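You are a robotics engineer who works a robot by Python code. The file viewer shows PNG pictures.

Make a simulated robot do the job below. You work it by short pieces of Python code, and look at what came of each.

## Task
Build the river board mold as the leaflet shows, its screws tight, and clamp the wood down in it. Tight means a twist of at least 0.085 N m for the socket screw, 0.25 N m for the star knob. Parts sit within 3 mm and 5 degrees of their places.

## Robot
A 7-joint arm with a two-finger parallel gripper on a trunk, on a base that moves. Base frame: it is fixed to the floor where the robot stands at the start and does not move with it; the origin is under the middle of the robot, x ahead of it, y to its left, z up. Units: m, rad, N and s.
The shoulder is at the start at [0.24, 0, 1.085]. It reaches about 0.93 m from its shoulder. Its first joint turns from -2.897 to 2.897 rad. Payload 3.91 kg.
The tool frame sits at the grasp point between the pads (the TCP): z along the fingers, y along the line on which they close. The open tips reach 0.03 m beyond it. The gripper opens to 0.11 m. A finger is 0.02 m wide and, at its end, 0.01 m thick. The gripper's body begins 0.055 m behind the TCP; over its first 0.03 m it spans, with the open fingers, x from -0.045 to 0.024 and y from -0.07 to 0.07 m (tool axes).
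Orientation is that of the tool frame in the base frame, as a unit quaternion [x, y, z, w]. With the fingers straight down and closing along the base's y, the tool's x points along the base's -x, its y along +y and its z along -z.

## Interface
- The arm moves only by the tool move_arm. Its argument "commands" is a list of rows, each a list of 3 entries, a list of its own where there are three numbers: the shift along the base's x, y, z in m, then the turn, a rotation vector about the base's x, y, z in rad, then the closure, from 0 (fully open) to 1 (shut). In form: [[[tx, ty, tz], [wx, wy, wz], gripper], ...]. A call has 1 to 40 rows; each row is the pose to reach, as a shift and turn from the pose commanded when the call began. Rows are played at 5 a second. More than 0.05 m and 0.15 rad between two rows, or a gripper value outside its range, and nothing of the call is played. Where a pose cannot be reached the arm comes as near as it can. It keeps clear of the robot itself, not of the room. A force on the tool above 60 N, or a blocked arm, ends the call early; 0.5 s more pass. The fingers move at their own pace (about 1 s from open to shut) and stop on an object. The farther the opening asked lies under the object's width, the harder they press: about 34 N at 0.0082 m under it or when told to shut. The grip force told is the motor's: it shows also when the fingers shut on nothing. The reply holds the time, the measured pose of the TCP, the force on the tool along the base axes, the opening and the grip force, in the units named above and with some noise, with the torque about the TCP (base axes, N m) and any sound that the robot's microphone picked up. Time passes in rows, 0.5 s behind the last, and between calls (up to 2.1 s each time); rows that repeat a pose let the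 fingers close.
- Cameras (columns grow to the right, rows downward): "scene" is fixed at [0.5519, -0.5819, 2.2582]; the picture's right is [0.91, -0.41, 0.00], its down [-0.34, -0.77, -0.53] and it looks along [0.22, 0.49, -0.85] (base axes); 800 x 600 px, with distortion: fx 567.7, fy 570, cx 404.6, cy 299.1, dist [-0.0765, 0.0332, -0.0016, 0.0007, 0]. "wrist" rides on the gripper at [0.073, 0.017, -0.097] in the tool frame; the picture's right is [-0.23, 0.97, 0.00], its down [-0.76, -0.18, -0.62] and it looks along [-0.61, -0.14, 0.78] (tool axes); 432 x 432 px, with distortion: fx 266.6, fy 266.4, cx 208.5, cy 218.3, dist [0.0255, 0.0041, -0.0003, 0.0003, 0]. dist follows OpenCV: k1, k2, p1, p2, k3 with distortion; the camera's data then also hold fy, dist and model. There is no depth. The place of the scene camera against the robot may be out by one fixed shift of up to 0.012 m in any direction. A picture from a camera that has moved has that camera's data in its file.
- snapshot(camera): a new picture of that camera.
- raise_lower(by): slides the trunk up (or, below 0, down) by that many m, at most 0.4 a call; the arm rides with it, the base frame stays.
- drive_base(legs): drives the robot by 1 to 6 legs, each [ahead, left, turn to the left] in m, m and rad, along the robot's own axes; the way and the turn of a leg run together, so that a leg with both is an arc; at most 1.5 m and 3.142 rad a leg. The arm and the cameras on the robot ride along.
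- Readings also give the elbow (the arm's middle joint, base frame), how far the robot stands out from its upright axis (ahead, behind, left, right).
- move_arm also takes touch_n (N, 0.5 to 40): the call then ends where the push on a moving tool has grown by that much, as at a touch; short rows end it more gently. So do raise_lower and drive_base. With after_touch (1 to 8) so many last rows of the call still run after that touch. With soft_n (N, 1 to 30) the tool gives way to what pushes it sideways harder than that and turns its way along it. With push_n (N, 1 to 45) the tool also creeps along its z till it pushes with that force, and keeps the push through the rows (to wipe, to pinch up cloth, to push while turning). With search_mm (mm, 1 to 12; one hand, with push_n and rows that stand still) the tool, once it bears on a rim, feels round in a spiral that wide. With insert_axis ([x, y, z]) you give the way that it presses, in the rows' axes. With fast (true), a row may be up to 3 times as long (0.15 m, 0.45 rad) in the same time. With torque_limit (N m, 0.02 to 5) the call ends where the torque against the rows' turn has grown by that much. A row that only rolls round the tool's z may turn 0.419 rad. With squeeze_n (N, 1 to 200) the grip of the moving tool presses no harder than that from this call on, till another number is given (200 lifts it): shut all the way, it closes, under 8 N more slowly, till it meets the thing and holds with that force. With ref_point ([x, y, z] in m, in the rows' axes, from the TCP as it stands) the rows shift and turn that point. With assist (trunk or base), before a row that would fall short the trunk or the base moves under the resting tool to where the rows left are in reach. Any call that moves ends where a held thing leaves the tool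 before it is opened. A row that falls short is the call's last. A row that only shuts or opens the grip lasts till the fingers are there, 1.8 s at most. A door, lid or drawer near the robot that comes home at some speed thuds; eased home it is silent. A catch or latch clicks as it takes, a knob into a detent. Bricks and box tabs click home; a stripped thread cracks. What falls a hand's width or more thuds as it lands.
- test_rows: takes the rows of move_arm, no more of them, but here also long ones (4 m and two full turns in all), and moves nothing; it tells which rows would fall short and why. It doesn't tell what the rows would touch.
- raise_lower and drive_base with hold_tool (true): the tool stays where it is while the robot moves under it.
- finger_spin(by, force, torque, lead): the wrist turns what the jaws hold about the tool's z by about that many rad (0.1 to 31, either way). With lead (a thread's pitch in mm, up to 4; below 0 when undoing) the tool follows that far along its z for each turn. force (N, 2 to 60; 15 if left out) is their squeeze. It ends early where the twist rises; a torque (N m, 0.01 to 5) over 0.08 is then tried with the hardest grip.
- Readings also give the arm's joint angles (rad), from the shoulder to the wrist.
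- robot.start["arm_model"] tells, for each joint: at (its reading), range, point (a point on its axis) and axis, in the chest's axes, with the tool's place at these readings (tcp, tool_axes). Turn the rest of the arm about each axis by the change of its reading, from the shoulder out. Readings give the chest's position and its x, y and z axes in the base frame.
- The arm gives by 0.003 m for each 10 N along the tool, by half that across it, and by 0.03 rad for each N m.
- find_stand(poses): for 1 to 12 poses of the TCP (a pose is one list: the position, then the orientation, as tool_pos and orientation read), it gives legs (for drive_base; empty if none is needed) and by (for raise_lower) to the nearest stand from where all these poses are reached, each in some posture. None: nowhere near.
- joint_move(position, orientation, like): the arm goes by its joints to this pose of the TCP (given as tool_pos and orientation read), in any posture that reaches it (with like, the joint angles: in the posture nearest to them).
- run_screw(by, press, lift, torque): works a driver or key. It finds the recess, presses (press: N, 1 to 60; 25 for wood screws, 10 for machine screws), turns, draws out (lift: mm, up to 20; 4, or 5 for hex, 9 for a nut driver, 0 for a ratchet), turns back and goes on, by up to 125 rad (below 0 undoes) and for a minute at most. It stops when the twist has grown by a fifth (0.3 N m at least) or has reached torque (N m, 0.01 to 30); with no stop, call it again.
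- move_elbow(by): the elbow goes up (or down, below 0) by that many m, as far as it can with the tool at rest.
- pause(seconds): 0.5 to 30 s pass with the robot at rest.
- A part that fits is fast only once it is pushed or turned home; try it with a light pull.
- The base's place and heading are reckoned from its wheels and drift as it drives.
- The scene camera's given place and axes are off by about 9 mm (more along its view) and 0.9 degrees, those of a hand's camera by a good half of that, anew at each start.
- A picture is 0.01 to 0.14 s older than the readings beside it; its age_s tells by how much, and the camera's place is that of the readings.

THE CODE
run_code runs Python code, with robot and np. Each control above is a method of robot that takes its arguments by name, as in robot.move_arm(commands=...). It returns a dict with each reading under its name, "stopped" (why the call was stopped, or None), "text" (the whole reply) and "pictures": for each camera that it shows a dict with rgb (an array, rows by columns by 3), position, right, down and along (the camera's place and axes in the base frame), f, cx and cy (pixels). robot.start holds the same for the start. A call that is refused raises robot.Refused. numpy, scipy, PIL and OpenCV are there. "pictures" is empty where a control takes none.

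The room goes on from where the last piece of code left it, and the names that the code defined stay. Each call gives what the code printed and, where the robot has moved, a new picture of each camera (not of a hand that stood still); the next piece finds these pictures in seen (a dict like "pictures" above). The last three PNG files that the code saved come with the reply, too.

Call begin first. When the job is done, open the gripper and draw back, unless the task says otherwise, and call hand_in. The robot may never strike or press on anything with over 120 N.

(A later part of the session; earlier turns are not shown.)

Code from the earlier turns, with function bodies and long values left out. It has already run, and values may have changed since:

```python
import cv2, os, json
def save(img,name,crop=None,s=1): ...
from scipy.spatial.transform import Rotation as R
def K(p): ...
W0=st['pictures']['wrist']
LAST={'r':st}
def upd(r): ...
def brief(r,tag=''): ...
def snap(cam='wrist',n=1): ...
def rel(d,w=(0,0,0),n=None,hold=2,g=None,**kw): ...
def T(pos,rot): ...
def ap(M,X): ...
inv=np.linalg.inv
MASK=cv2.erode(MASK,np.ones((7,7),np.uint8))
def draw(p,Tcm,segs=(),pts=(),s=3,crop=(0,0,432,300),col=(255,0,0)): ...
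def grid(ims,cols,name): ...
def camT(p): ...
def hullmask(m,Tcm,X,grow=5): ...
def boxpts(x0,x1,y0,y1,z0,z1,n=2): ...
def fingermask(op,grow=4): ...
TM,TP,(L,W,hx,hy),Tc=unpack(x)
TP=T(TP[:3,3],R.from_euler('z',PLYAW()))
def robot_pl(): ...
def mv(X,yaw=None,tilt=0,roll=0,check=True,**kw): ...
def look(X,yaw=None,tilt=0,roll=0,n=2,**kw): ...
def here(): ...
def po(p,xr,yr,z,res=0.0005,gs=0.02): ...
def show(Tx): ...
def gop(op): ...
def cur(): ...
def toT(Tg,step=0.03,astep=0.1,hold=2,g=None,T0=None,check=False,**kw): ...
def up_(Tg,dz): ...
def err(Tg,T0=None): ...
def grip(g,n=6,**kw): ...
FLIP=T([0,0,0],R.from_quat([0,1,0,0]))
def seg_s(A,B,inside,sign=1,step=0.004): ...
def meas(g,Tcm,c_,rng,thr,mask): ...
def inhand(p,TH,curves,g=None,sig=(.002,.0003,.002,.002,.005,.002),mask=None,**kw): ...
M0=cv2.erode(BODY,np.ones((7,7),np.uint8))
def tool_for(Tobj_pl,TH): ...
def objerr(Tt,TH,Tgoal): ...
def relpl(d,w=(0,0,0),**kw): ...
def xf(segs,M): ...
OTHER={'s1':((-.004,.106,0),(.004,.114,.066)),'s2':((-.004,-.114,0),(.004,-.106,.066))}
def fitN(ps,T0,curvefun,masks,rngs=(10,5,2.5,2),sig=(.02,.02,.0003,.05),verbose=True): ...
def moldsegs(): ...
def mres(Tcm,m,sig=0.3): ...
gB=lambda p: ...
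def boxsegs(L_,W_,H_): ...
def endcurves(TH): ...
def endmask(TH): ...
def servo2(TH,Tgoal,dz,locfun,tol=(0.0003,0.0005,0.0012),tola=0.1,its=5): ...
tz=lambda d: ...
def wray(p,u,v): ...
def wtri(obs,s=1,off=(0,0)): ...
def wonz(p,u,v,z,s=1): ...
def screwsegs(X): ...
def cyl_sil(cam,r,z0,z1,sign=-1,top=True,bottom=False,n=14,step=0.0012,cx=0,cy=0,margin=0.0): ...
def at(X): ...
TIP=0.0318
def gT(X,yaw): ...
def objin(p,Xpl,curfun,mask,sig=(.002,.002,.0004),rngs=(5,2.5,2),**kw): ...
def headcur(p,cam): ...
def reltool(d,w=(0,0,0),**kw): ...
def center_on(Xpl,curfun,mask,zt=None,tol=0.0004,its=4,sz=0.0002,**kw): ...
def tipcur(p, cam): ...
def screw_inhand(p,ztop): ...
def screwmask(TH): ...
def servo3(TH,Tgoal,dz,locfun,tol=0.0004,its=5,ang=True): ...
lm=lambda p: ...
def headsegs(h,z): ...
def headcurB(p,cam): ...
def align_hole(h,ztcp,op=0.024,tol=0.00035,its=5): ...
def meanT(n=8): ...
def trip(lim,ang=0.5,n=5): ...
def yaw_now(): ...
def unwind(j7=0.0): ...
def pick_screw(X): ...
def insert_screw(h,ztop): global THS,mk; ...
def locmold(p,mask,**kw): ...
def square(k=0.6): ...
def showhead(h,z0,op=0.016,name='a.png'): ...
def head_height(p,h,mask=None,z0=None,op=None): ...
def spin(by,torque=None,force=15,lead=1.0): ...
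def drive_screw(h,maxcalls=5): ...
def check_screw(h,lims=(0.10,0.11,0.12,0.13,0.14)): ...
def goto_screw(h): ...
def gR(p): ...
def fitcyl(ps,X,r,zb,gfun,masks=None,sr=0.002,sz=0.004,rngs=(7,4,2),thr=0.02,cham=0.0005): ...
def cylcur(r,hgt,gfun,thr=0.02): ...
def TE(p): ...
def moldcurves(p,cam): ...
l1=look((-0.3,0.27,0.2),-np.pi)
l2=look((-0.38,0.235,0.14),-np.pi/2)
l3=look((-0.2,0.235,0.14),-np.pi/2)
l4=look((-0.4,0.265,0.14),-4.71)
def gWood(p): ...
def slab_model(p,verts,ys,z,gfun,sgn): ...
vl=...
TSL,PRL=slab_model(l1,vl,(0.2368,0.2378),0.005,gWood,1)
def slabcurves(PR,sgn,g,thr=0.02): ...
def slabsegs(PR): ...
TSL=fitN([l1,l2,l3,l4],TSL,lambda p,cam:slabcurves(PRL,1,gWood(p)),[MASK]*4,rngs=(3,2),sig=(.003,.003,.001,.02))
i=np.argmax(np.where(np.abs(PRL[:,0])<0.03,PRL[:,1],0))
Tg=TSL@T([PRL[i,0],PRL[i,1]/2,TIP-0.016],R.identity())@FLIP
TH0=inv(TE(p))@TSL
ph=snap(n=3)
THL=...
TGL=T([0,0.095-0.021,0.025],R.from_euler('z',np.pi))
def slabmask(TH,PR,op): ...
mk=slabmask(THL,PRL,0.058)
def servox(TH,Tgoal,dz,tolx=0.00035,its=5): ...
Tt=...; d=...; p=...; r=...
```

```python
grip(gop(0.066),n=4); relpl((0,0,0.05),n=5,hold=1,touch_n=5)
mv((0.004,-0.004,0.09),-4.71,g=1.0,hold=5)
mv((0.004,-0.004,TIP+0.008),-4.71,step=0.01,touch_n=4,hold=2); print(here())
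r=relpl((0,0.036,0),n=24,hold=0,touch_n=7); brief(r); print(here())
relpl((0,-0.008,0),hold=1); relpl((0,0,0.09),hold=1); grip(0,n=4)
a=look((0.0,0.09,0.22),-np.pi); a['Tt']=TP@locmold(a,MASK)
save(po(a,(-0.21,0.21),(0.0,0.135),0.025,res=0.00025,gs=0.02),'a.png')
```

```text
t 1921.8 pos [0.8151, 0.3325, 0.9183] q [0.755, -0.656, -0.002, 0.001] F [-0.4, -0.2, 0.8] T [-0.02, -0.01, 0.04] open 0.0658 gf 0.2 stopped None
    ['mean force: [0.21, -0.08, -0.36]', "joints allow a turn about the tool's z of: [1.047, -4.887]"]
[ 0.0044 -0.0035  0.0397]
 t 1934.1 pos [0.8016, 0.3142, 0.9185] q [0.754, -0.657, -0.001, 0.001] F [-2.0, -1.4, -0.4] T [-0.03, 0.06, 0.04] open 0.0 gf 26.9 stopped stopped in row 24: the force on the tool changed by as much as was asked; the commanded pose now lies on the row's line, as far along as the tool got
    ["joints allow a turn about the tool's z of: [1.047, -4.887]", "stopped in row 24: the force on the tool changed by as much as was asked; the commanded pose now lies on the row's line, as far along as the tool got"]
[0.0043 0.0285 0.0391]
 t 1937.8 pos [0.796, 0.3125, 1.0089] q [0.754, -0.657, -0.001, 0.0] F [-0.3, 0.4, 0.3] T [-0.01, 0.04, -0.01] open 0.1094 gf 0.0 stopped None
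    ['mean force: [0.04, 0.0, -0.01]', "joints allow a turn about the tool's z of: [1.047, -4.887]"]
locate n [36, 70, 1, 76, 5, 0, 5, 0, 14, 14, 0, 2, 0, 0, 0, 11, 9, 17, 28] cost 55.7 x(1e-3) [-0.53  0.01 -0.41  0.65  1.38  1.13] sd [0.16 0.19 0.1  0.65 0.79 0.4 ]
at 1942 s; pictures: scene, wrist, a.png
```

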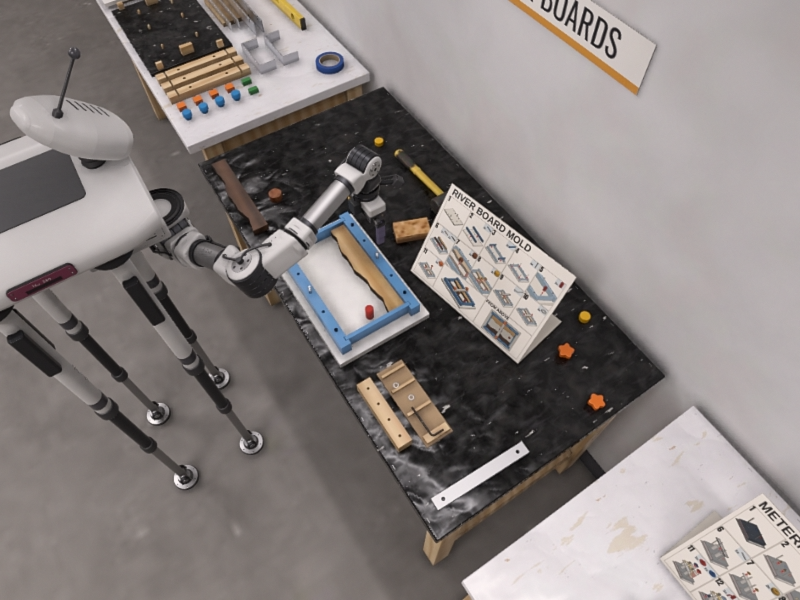

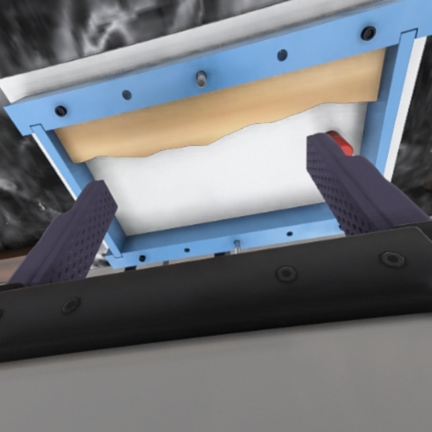

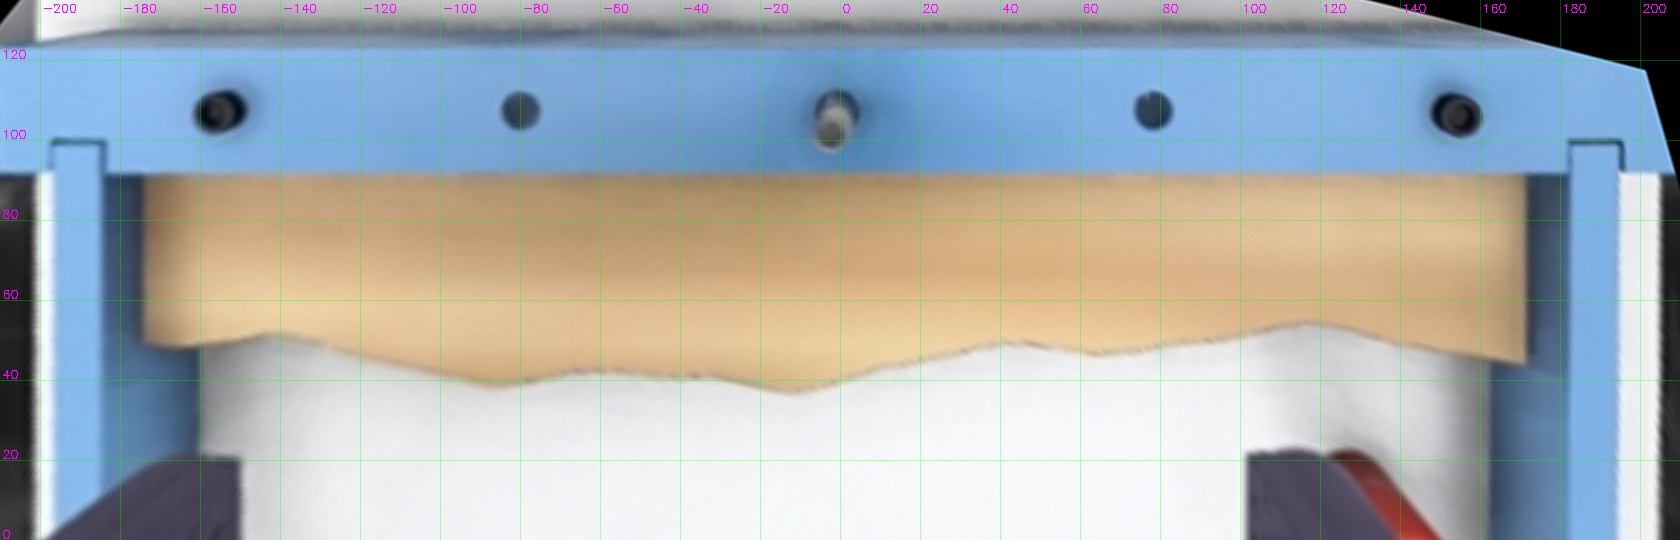

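```python
import inspect
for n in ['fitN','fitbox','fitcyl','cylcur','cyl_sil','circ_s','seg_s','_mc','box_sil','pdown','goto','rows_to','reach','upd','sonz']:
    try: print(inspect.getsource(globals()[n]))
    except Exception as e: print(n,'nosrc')
sc=snap('scene',2); save(sc['rgb'],'a.png',s=1.5)
print(here(),robot_pl(),LAST['r']['joint angles'])
```

```text
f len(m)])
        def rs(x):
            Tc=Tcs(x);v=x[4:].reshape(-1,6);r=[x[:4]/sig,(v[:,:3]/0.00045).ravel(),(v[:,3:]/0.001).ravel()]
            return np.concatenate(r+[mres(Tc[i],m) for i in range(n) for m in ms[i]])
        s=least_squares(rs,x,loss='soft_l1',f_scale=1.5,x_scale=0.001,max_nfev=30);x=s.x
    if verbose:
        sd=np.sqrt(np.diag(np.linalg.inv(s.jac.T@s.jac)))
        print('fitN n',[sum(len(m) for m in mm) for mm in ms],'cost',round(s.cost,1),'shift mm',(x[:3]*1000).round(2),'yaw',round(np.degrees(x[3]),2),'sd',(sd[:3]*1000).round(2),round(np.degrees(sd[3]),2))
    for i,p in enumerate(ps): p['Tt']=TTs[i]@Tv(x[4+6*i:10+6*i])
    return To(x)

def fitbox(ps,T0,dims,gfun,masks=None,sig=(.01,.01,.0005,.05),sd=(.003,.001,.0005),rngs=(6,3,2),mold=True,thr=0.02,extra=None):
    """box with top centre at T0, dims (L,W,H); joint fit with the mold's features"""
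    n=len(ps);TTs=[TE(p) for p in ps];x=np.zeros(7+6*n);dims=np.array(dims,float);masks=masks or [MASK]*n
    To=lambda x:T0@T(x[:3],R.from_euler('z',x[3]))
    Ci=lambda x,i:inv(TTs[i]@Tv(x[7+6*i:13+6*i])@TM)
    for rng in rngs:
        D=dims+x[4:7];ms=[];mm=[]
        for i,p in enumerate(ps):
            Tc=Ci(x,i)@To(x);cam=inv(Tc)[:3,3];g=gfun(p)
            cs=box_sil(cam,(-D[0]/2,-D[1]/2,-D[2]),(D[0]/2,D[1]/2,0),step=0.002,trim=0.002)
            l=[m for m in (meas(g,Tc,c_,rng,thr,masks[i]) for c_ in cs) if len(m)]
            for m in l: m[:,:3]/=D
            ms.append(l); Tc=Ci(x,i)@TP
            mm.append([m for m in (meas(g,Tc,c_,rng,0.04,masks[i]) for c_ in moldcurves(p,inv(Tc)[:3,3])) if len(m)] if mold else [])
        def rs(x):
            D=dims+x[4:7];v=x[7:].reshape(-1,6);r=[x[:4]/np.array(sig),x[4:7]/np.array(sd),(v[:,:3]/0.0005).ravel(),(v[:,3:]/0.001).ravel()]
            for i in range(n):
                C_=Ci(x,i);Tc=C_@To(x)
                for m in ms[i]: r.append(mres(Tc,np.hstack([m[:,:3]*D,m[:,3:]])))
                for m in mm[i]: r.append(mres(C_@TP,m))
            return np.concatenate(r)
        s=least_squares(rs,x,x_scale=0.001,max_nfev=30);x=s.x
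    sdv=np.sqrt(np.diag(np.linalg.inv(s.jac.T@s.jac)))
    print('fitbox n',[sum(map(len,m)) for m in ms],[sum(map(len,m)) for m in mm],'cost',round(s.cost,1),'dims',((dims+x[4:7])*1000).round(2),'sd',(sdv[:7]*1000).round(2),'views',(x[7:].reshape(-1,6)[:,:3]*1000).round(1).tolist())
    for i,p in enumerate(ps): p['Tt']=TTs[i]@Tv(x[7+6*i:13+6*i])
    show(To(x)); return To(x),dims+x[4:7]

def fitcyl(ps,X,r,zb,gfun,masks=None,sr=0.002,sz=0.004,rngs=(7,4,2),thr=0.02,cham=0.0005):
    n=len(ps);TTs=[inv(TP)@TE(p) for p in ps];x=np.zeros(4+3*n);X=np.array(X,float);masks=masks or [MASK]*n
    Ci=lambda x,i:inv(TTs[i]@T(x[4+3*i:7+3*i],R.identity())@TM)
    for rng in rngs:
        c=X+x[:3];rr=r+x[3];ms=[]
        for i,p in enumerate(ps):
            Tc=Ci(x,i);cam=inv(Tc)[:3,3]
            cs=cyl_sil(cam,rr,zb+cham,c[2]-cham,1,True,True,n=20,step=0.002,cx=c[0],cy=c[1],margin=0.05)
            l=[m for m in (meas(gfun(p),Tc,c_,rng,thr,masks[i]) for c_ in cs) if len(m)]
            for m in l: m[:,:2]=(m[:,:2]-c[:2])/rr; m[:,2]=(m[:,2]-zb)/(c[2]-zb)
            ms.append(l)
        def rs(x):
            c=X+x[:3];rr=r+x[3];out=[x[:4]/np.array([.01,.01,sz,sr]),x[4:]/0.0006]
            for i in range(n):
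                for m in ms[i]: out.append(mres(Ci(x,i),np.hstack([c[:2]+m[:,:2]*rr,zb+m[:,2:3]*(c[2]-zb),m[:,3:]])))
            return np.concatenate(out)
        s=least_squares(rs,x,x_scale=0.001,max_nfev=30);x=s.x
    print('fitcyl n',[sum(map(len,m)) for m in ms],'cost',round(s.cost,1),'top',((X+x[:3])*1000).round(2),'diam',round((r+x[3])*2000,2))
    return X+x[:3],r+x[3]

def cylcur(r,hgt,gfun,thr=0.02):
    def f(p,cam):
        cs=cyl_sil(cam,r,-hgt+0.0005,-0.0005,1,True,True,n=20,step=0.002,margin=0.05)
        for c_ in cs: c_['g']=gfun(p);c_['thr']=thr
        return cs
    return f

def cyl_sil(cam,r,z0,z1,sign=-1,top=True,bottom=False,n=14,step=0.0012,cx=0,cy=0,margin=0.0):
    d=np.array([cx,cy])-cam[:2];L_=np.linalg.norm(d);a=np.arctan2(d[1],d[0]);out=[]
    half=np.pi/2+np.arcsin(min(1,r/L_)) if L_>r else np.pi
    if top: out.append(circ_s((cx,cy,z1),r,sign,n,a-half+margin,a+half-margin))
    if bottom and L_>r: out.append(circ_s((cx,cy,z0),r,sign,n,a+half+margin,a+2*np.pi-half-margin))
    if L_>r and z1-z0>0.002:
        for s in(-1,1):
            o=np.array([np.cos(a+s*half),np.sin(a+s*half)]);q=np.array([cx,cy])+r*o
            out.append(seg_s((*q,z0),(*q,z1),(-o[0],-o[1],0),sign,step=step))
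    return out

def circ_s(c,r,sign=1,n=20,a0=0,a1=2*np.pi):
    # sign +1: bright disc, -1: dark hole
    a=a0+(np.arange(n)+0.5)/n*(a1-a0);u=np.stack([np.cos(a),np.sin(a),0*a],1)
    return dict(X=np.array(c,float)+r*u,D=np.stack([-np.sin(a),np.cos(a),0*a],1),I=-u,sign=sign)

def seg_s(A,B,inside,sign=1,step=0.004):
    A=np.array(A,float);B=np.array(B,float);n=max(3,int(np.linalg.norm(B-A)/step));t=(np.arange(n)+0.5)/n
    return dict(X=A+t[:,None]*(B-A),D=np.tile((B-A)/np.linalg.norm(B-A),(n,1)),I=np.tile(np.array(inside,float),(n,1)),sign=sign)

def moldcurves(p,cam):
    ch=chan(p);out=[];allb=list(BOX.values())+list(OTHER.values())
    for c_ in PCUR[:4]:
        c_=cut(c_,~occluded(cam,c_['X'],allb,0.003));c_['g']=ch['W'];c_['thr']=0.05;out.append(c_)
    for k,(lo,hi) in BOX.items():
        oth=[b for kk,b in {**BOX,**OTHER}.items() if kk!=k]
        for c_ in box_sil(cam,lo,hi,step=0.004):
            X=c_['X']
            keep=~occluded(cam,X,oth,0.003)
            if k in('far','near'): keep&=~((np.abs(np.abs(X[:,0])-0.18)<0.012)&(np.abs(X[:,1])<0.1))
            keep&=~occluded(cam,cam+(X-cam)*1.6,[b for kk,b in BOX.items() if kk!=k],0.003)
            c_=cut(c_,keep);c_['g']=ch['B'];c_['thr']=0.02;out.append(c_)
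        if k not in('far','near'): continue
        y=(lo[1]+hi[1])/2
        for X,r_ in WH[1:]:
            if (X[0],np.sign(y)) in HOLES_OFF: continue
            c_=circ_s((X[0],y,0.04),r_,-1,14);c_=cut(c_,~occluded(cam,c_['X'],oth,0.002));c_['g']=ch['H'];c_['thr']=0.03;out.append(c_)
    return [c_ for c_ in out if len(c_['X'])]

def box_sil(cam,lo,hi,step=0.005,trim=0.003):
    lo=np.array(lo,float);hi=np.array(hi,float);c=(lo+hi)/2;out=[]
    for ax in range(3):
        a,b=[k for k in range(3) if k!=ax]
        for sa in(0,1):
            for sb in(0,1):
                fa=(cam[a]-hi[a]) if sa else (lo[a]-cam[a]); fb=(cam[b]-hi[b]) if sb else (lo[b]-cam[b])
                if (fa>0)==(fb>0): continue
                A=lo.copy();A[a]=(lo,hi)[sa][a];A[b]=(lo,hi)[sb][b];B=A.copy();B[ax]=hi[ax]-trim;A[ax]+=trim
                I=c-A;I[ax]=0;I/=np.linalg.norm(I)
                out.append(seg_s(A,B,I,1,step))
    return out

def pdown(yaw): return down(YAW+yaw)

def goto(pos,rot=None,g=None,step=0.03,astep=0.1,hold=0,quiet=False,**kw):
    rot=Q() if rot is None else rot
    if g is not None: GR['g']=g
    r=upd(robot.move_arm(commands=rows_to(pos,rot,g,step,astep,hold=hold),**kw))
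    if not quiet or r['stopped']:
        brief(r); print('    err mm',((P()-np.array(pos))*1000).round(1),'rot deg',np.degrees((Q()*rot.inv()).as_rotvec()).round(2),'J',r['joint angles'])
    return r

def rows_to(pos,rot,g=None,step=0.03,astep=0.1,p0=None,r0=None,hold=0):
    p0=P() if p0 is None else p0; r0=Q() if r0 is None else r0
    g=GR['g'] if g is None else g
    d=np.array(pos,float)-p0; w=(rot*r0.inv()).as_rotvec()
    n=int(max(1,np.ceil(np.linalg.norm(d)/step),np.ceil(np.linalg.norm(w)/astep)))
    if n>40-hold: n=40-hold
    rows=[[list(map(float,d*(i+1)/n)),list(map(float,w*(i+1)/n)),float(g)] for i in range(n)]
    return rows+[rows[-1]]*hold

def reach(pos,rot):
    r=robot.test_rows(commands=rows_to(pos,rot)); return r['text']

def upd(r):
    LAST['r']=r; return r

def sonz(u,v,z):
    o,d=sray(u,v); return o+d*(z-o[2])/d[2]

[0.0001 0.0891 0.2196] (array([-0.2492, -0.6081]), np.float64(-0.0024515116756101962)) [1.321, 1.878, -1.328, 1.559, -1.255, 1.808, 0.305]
at 1942 s; pictures: a.png
```

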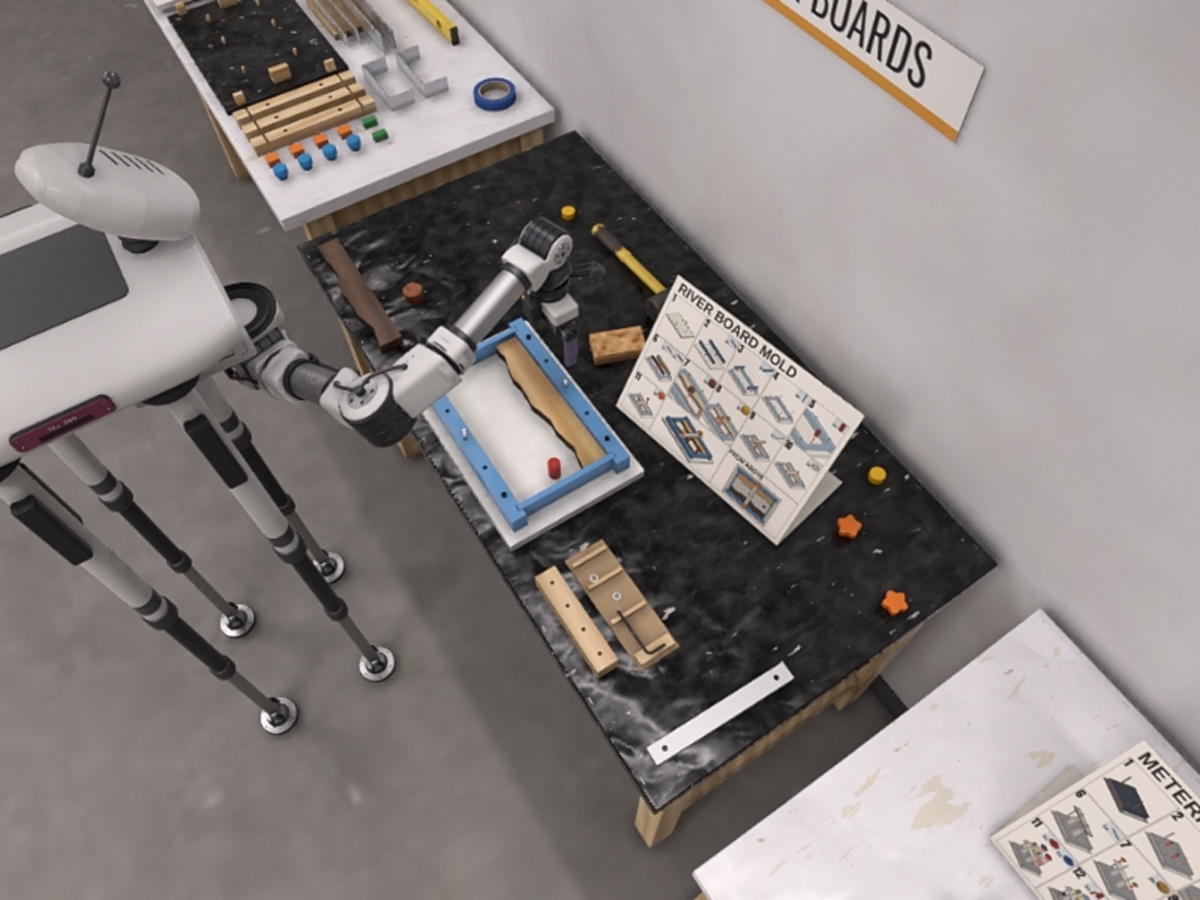

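```python
OTHER['sl']=((-.173,.036,0),(.173,.095,.025))
mv((-0.25,-0.02,0.22),-np.pi)
d1=look((-0.487,-0.09,0.2),-np.pi)
save(d1['rgb'],'a.png',s=2)
save(po(d1,(-0.70,-0.28),(-0.20,0.02),0.005,0.0004),'b.png')
print(LAST['r']['joint angles'])
```

```text
[0.483, 1.97, -1.225, 2.128, -1.051, 1.627, 1.737]
at 1947 s; pictures: scene, wrist, a.png, b.png
```

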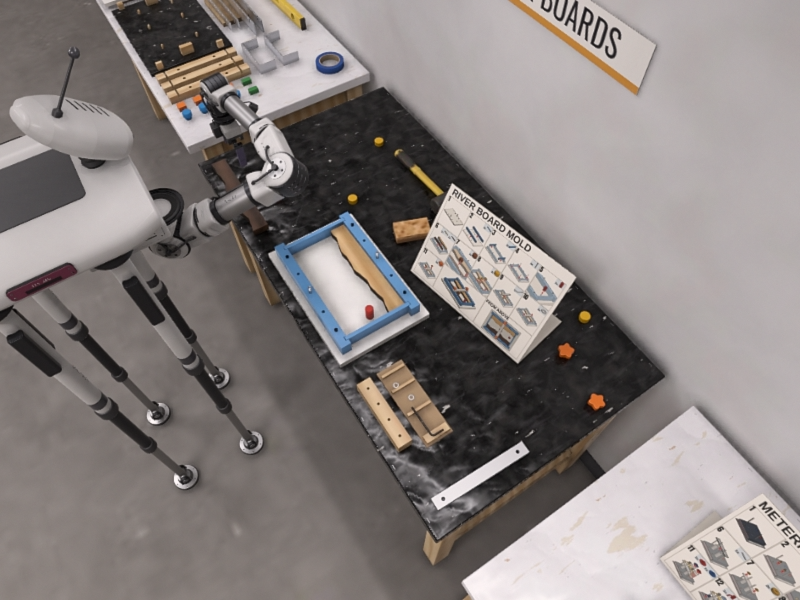

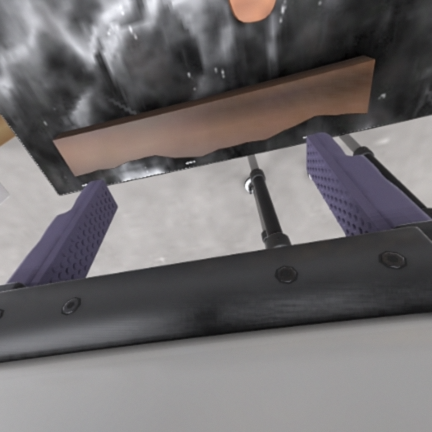

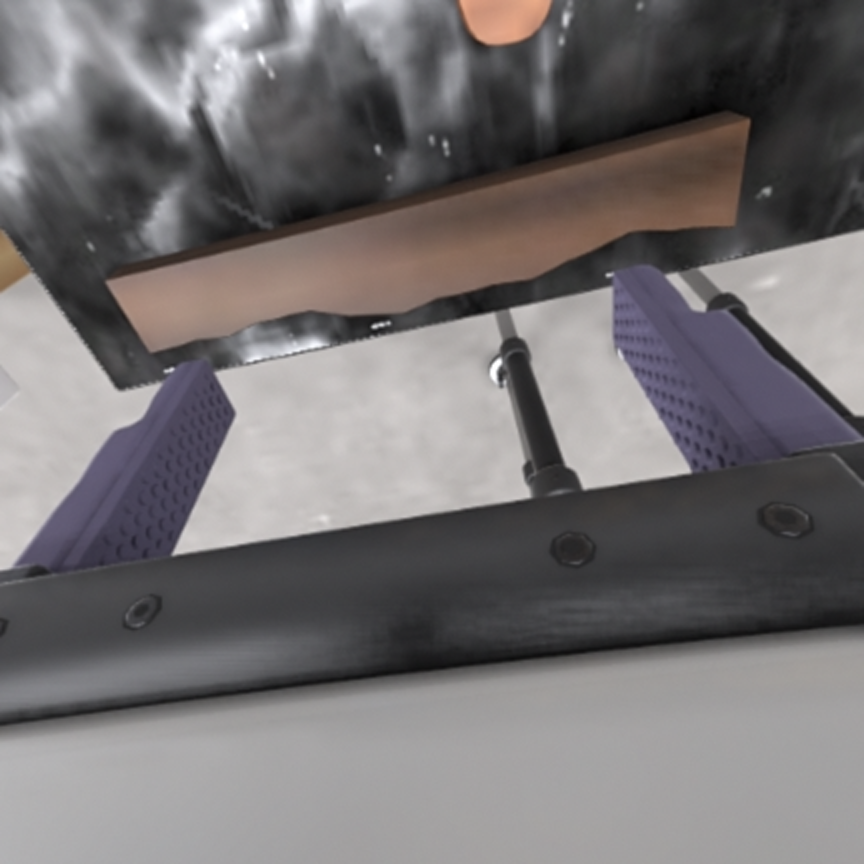

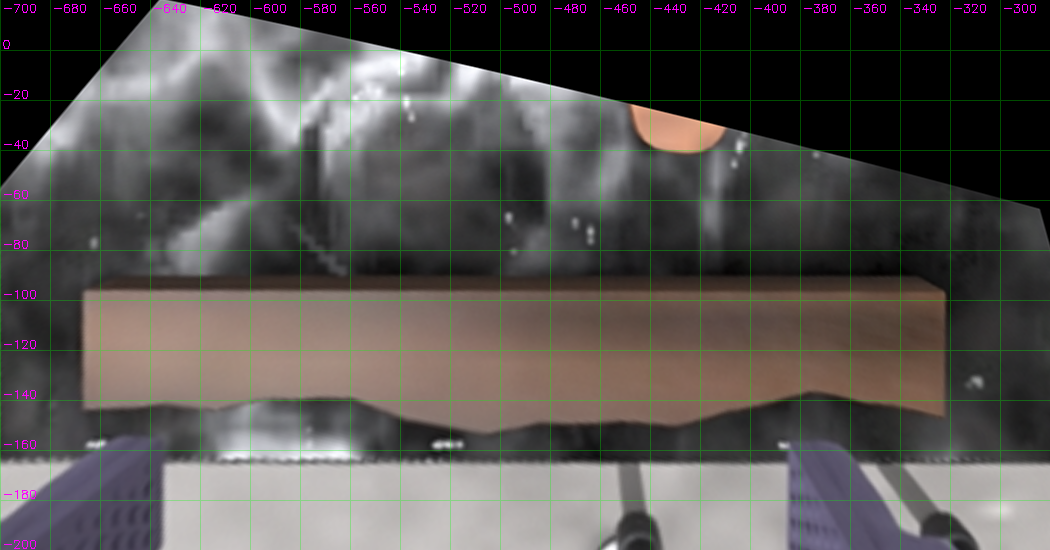

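```python
vd=[(-0.667,-0.143),(-0.635,-0.141),(-0.614,-0.143),(-0.597,-0.139),(-0.560,-0.139),(-0.540,-0.147),(-0.506,-0.153),(-0.486,-0.149),(-0.451,-0.148),(-0.430,-0.150),(-0.376,-0.136),(-0.355,-0.141),(-0.322,-0.146)]
gD=lambda p: 2*gR(p)
TSD,PRD=slab_model(d1,vd,(-0.096,-0.0965),0.005,gD,-1)
print((PRD[::4]*1000).round(1).tolist())
d2=look((-0.495,-0.16,0.16),-np.pi/2-0.0)
print(LAST['r']['joint angles'])
d3=look((-0.495,-0.125,0.09),-np.pi/2)
grid([draw(p,inv(TE(p)@TM)@TSD,slabsegs(PRD),s=2) for p in (d1,d2,d3)],2,'a.png')
```

```text
length 345.22 origin [-494.6022  -95.5048] yaw -0.1
[[-171.0, -48.3], [-163.0, -48.2], [-155.0, -48.1], [-147.0, -47.2], [-139.0, -46.7], [-131.0, -47.2], [-123.0, -48.3], [-115.0, -47.7], [-107.0, -45.7], [-99.0, -44.5], [-91.0, -44.4], [-83.0, -44.2], [-75.0, -43.8], [-67.0, -44.1], [-59.0, -46.3], [-51.0, -49.3], [-43.0, -52.2], [-35.0, -53.7], [-27.0, -55.1], [-19.0, -56.7], [-11.0, -58.0], [-3.0, -56.5], [5.0, -55.1], [13.0, -53.8], [21.0, -54.1], [29.0, -54.1], [37.0, -53.6], [45.0, -53.3], [53.0, -53.9], [61.0, -54.5], [69.0, -53.8], [77.0, -51.5], [85.0, -49.0], [93.0, -47.6], [101.0, -45.7], [109.0, -43.4], [117.0, -41.5], [125.0, -41.6], [133.0, -43.3], [141.0, -45.3], [149.0, -46.3], [157.0, -47.6], [165.0, -49.4]]
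[0.326, 1.791, -1.185, 2.307, -1.15, 1.703, 0.473]
at 1952 s; pictures: scene, wrist, a.png
```

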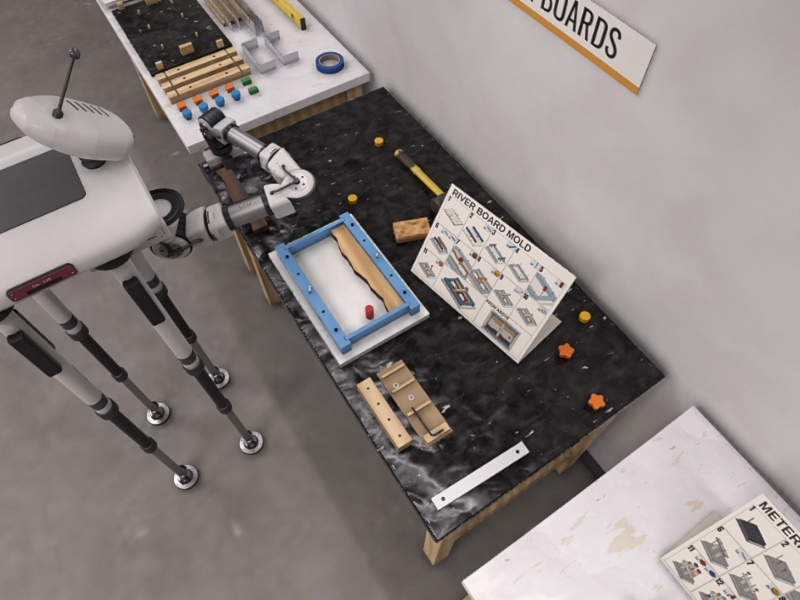

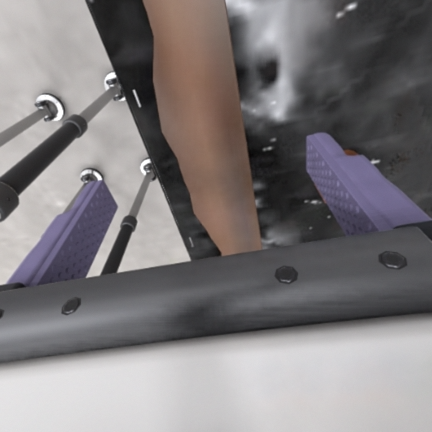

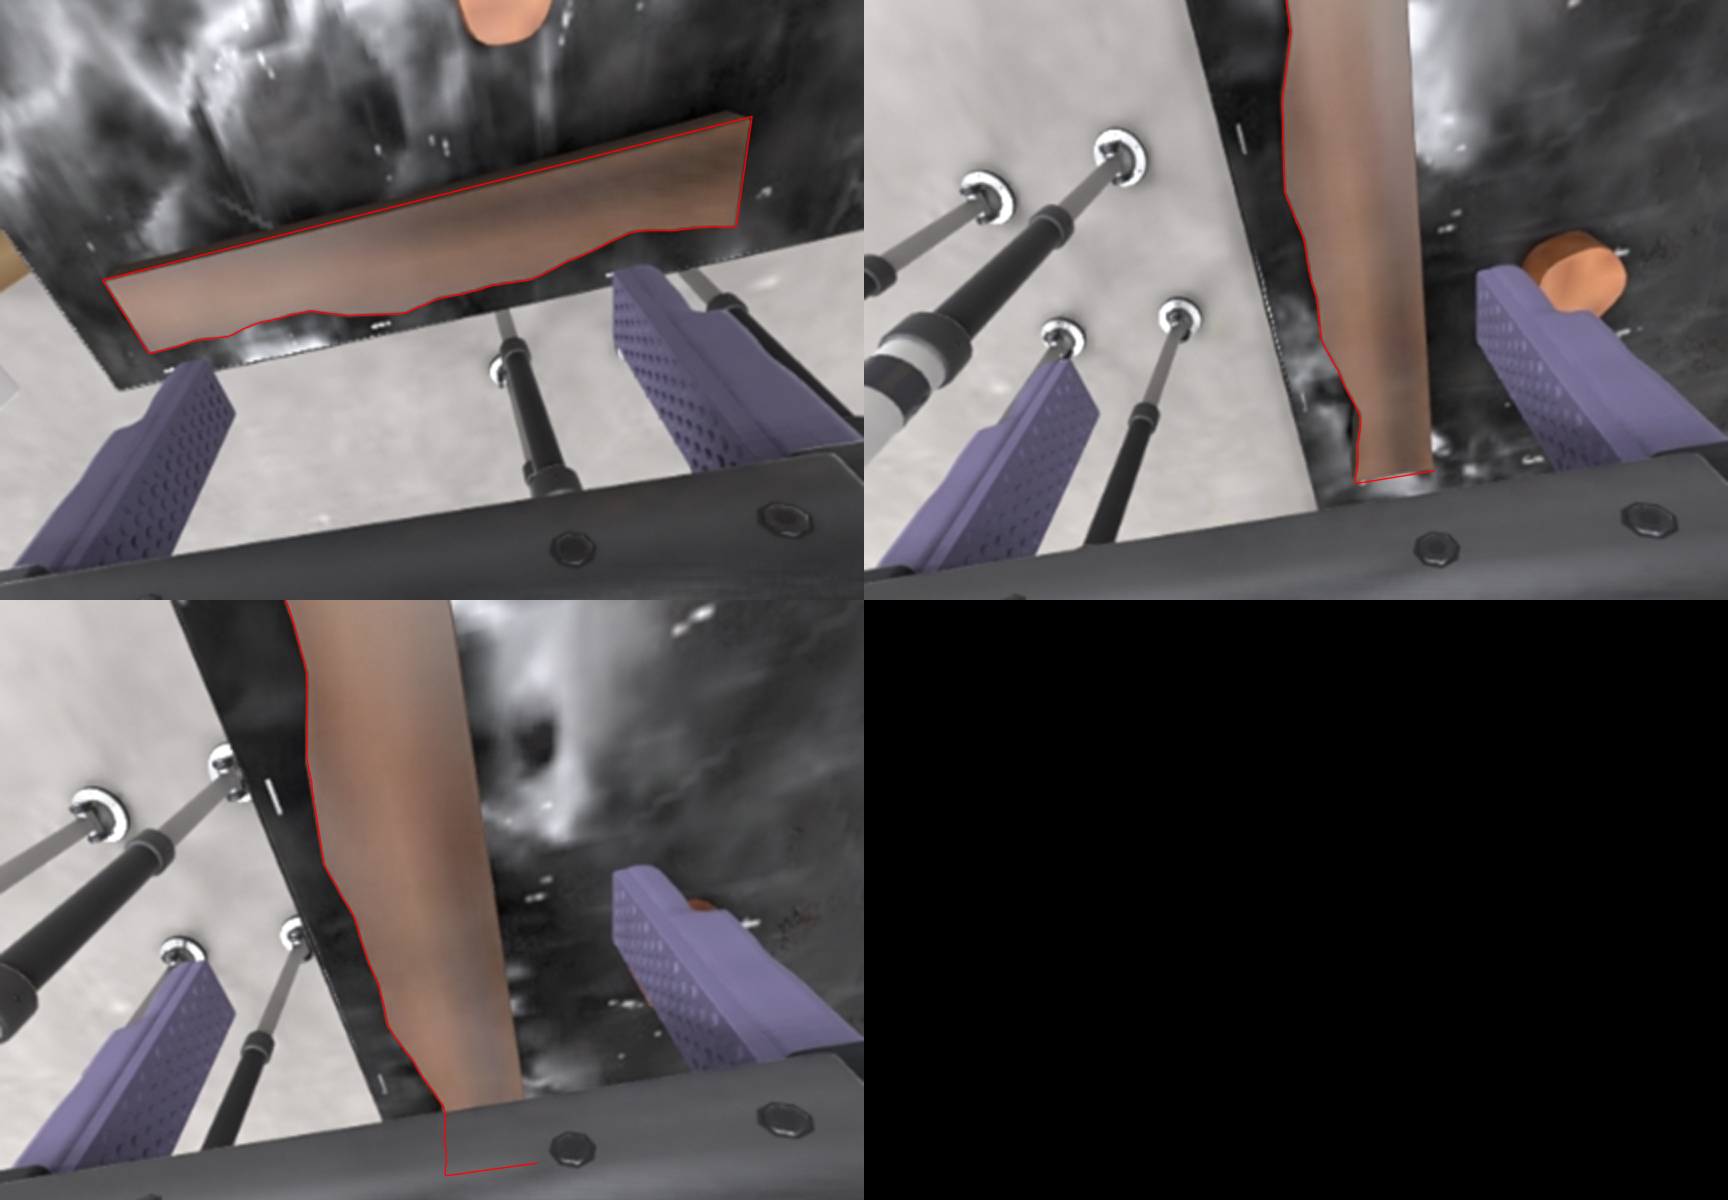

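```python
TSD=fitN([d1,d2,d3],TSD,lambda p,cam:slabcurves(PRD,-1,gD(p)),[MASK]*3,rngs=(4,2.5,2),sig=(.003,.003,.0005,.02))
show(TSD)
print('THL',THL.round(4)); print('TGL',TGL.round(4))
xg=-0.010; wg=0.058
Ms=inv(TP)@TSD; yawS=np.arctan2(Ms[1,0],Ms[0,0])
Xg=ap(Ms,(xg,-wg/2,TIP-0.016)); print(Xg,np.degrees(yawS))
Tg=gT(Xg,-np.pi/2+yawS)
toT(up_(Tg,0.035),g=gop(0.085),hold=4); err(up_(Tg,0.035))
pa=snap(n=2)
save(draw(pa,inv(TE(pa)@TM)@TSD,slabsegs(PRD),s=2),'a.png')
```

```text
fitN n [269, 221, 155] cost 20.6 shift mm [-0.25 -0.44 -0.77] yaw -0.02 sd [0.35 0.28 0.27] 0.05
[-494.86  -95.95    4.23] [ 0.    0.   -0.12]
THL [[-1.     -0.0025  0.0016  0.0114]
 [-0.0025  1.      0.0029 -0.0295]
 [-0.0016  0.0029 -1.      0.016 ]
 [ 0.      0.      0.      1.    ]]
TGL [[-1.    -0.     0.     0.   ]
 [ 0.    -1.     0.     0.074]
 [ 0.     0.     1.     0.025]
 [ 0.     0.     0.     1.   ]]
[-0.5049 -0.1249  0.02  ] -0.12204661576380726
err mm [0.18 0.2  0.33] deg [ 0.4  -0.03  0.37]
at 1953 s; pictures: scene, wrist, a.png
```

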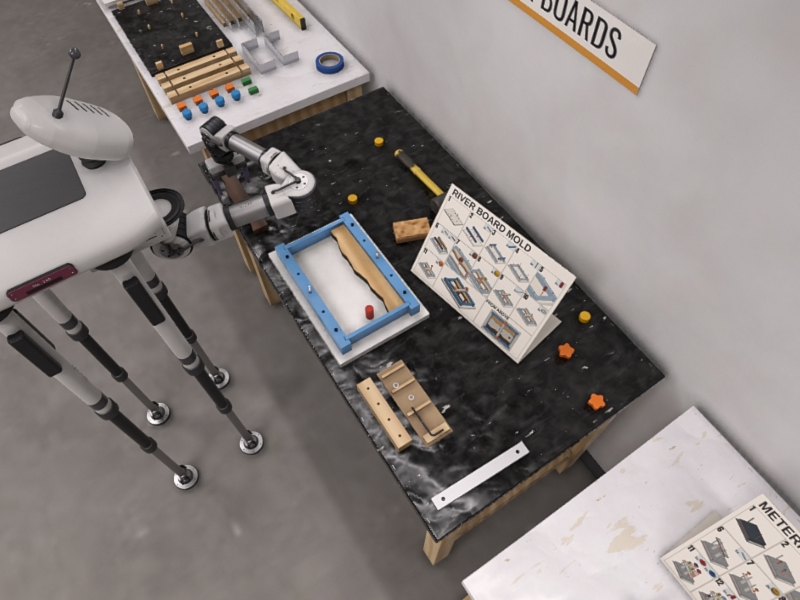

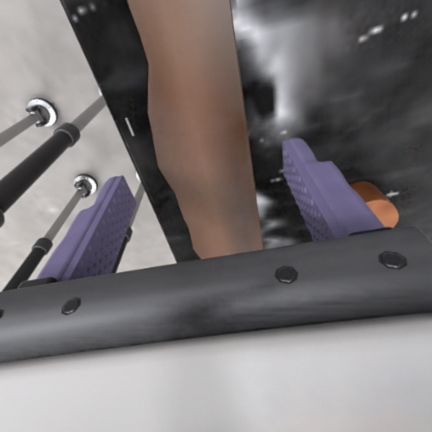

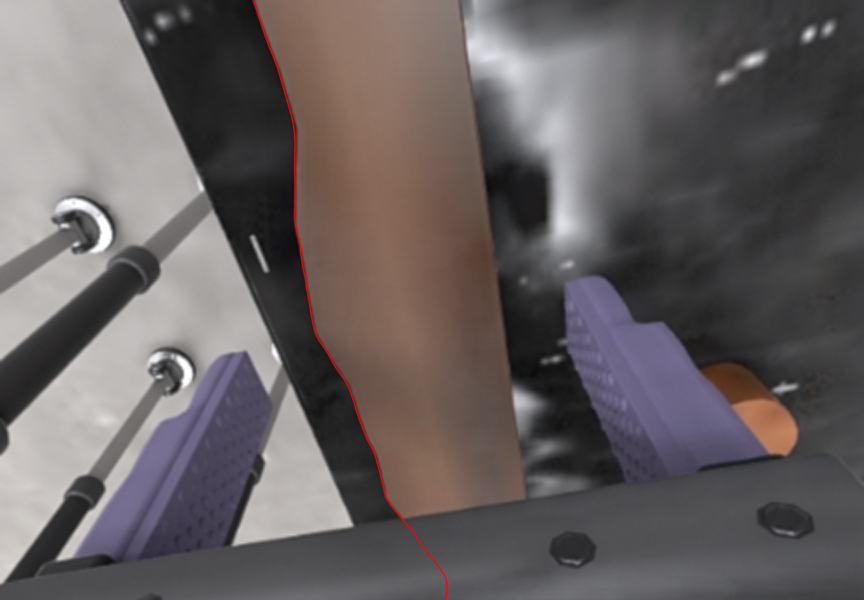

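```python
r=toT(Tg,step=0.01,touch_n=5); err(Tg); brief(r)
pg=snap(n=2)
r=grip(1.0,n=6,squeeze_n=200)
TH0=inv(cur())@TSD
r=relpl((0,0,0.012),n=3,hold=2); brief(r)
r=relpl((0,0,0.05),n=4,hold=4); brief(r)
p=snap(n=3)
op=r['opening']
THD=inhand(p,TH0,slabcurves(PRD,-1,gD(p)),g=gD(p),sig=(.002,.001,.002,.005,.01,.01),mask=fingermask(op+0.002,3))
print(THD.round(4))
save(draw(p,inv(TM)@THD,slabsegs(PRD),s=2),'a.png')
```

```text
err mm [ 0.58 -0.22 -0.73] deg [-0.11  0.27 -0.08]
 t 1955.1 pos [0.5791, 0.7966, 0.8984] q [0.658, 0.753, 0.001, -0.003] F [-0.8, 0.0, 0.3] T [0.0, 0.0, 0.0] open 0.0853 gf 0.1 stopped None
    ['mean force: [-0.3, -0.16, -0.17]', "joints allow a turn about the tool's z of: [2.618, -3.316]"]
 t 1957.1 pos [0.5792, 0.7966, 0.8985] q [0.659, 0.752, -0.001, -0.001] F [0.2, -0.1, 0.1] T [0.04, 0.09, -0.02] open 0.0571 gf 33.6 stopped None
    ['mean force: [0.05, 0.03, 0.04]', "joints allow a turn about the tool's z of: [2.618, -3.316]"]
 t 1958.2 pos [0.5798, 0.797, 0.9099] q [0.659, 0.752, -0.002, -0.002] F [-0.1, -0.9, -2.1] T [0.0, 0.0, -0.01] open 0.0571 gf 33.7 stopped None
    ['mean force: [0.06, -0.12, -2.55]', "joints allow a turn about the tool's z of: [2.618, -3.316]"]
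 t 1959.9 pos [0.5807, 0.7956, 0.962] q [0.659, 0.752, -0.002, -0.002] F [-0.2, -0.1, -2.6] T [0.03, 0.0, -0.01] open 0.0571 gf 33.6 stopped None
    ['mean force: [-0.07, -0.3, -2.48]', "joints allow a turn about the tool's z of: [2.618, -3.316]"]
inhand n [44, 16, 0, 0] cost 5.2 x(1e-3) [ 0.64 -0.28 -1.56  0.16  4.96 -0.02] sd [0.31 0.12 0.38 4.96 5.83 2.11]
[[-1.      0.0032 -0.0045 -0.0102]
 [ 0.0032  1.     -0.0039  0.0289]
 [ 0.0045 -0.004  -1.      0.0166]
 [ 0.      0.      0.      1.    ]]
at 1960 s; pictures: scene, wrist, a.png
```

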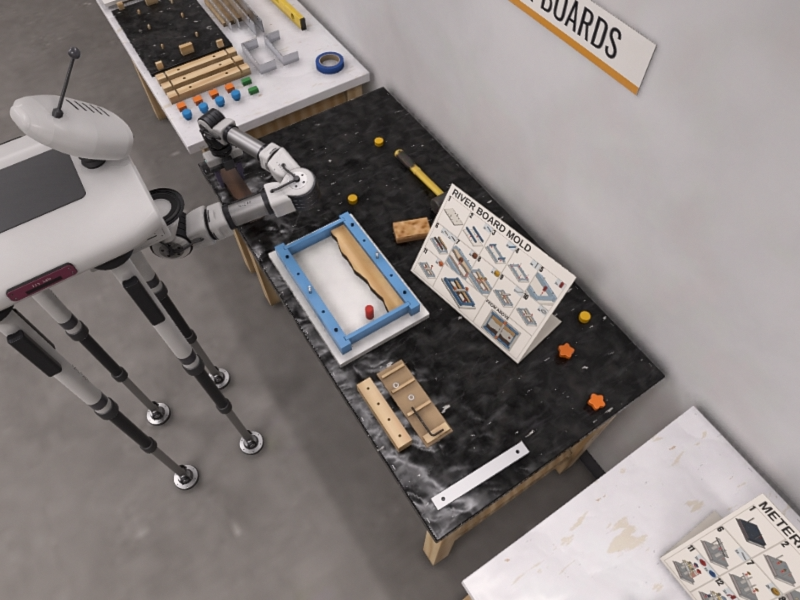

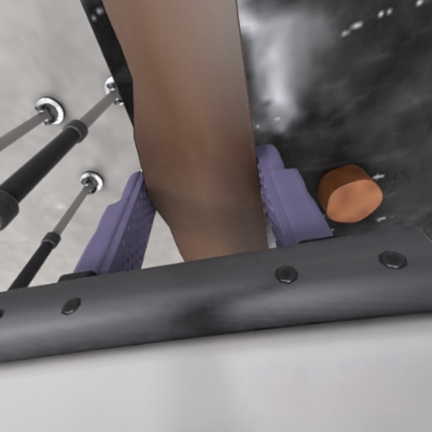

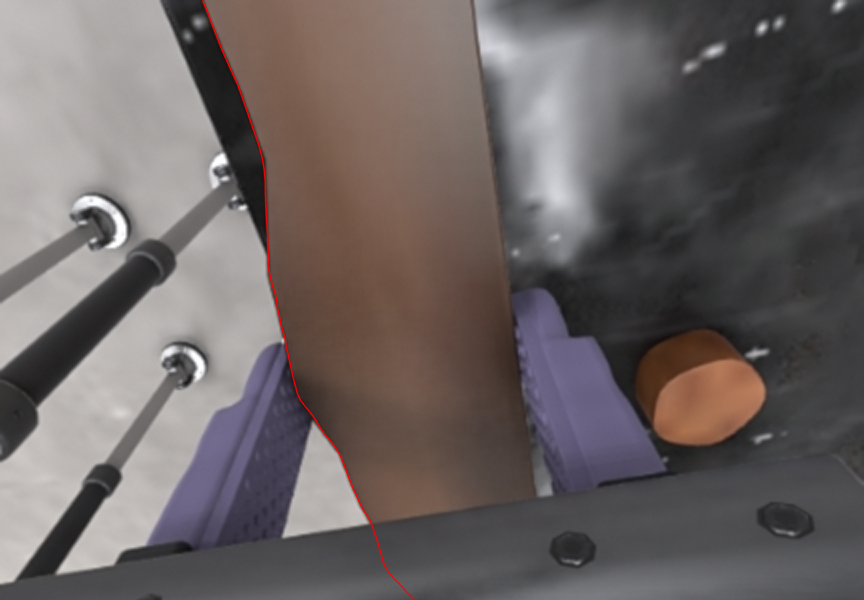

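```python
mv((-0.50,-0.12,0.13),-np.pi/2)
r=mv((-0.12,0.0,0.13),-np.pi/2,hold=2)
brief(r); print('elbow',ap(inv(TP),r['elbow']), 'chest',ap(inv(TP),r['chest position']),r['joint angles'])
rows=[[[0,0,0],[0,0,-np.pi*(i+1)/30],1.0] for i in range(30)]
print(robot.test_rows(commands=rows)['text'])
```

```text
t 1964.3 pos [0.7567, 0.4333, 1.0085] q [0.658, 0.753, 0.0, 0.0] F [0.1, -0.2, -2.3] T [0.02, 0.02, 0.0] open 0.0571 gf 34.3 stopped None
    ['mean force: [0.51, -0.34, -3.01]', "joints allow a turn about the tool's z of: [1.745, -2.094]"]
elbow [ 0.099  -0.2849  0.2863] chest [-0.2482 -0.468   0.2154] [1.433, 1.744, -1.326, 2.143, -1.293, 1.676, -0.826]
every row is in reach
at 1964 s; pictures: scene, wrist
```

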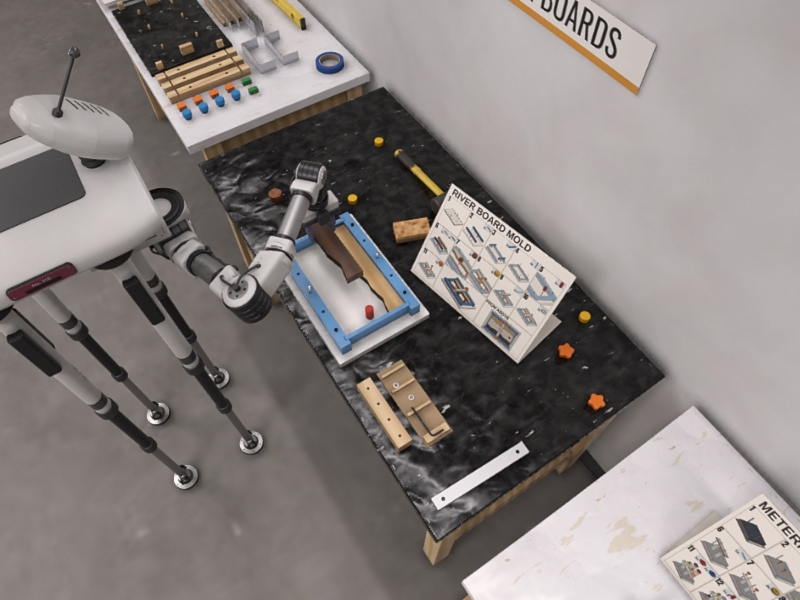

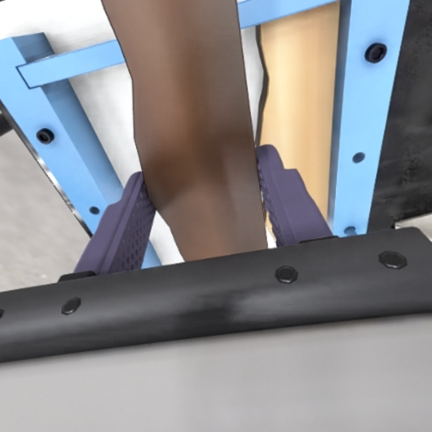

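```python
r=upd(robot.move_arm(commands=rows+[rows[-1]]*2)); brief(r); print(r['joint angles'])
TGD=T((0,-0.074,0.025),R.from_euler('z',np.pi))
Tt=tool_for(TGD,THD); print(ap(inv(TP),Tt[:3,3]))
toT(up_(Tt,0.085),check=True); 
mk=slabmask(THD,PRD,0.058)
p=snap(n=3)
THD=inhand(p,THD,slabcurves(PRD,-1,gD(p)),g=gD(p),sig=(.001,.001,.001,.004,.004,.004),mask=fingermask(0.059,3)); print(THD.round(4))
p['Tt']=TP@locmold(p,mk); objerr(inv(TP)@p['Tt'],THD,up_(TGD,0.085))
im=draw(p,inv(p['Tt']@TM)@TP,moldsegs()+xf(slabsegs(PRD),inv(TP)@p['Tt']@THD),s=3); save(im,'a.png')
```

```text
t 1970.8 pos [0.7566, 0.4334, 1.0085] q [0.753, -0.658, -0.001, 0.002] F [-0.7, 0.0, -2.6] T [-0.01, -0.01, 0.0] open 0.0571 gf 33.7 stopped None
    ['mean force: [-0.53, 0.77, -2.64]', "joints allow a turn about the tool's z of: [0.349, -5.411]"]
[1.464, 1.927, -1.415, 2.135, -1.187, 1.511, 2.258]
[ 0.0103 -0.0452  0.0417]
inhand n [44, 18, 0, 0] cost 5.9 x(1e-3) [ 0.41 -0.17 -0.6   0.04 -0.03 -2.5 ] sd [0.28 0.08 0.27 3.93 3.21 1.34]
[[-1.      0.0007 -0.0044 -0.0106]
 [ 0.0007  1.     -0.004   0.0287]
 [ 0.0044 -0.004  -1.      0.0172]
 [ 0.      0.      0.      1.    ]]
locate n [37, 0, 0, 15, 0, 0, 0, 0, 0, 22, 0, 0, 0, 0, 0, 0, 0] cost 2.0 x(1e-3) [ 0.    0.56  0.07 -0.88 -0.23 -0.69] sd [0.8  0.17 0.15 1.01 1.15 0.92]
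  obj-goal mm [-0.73  0.84  0.05] deg [ 0.12 -0.11  0.1 ]
at 1972 s; pictures: scene, wrist, a.png
```

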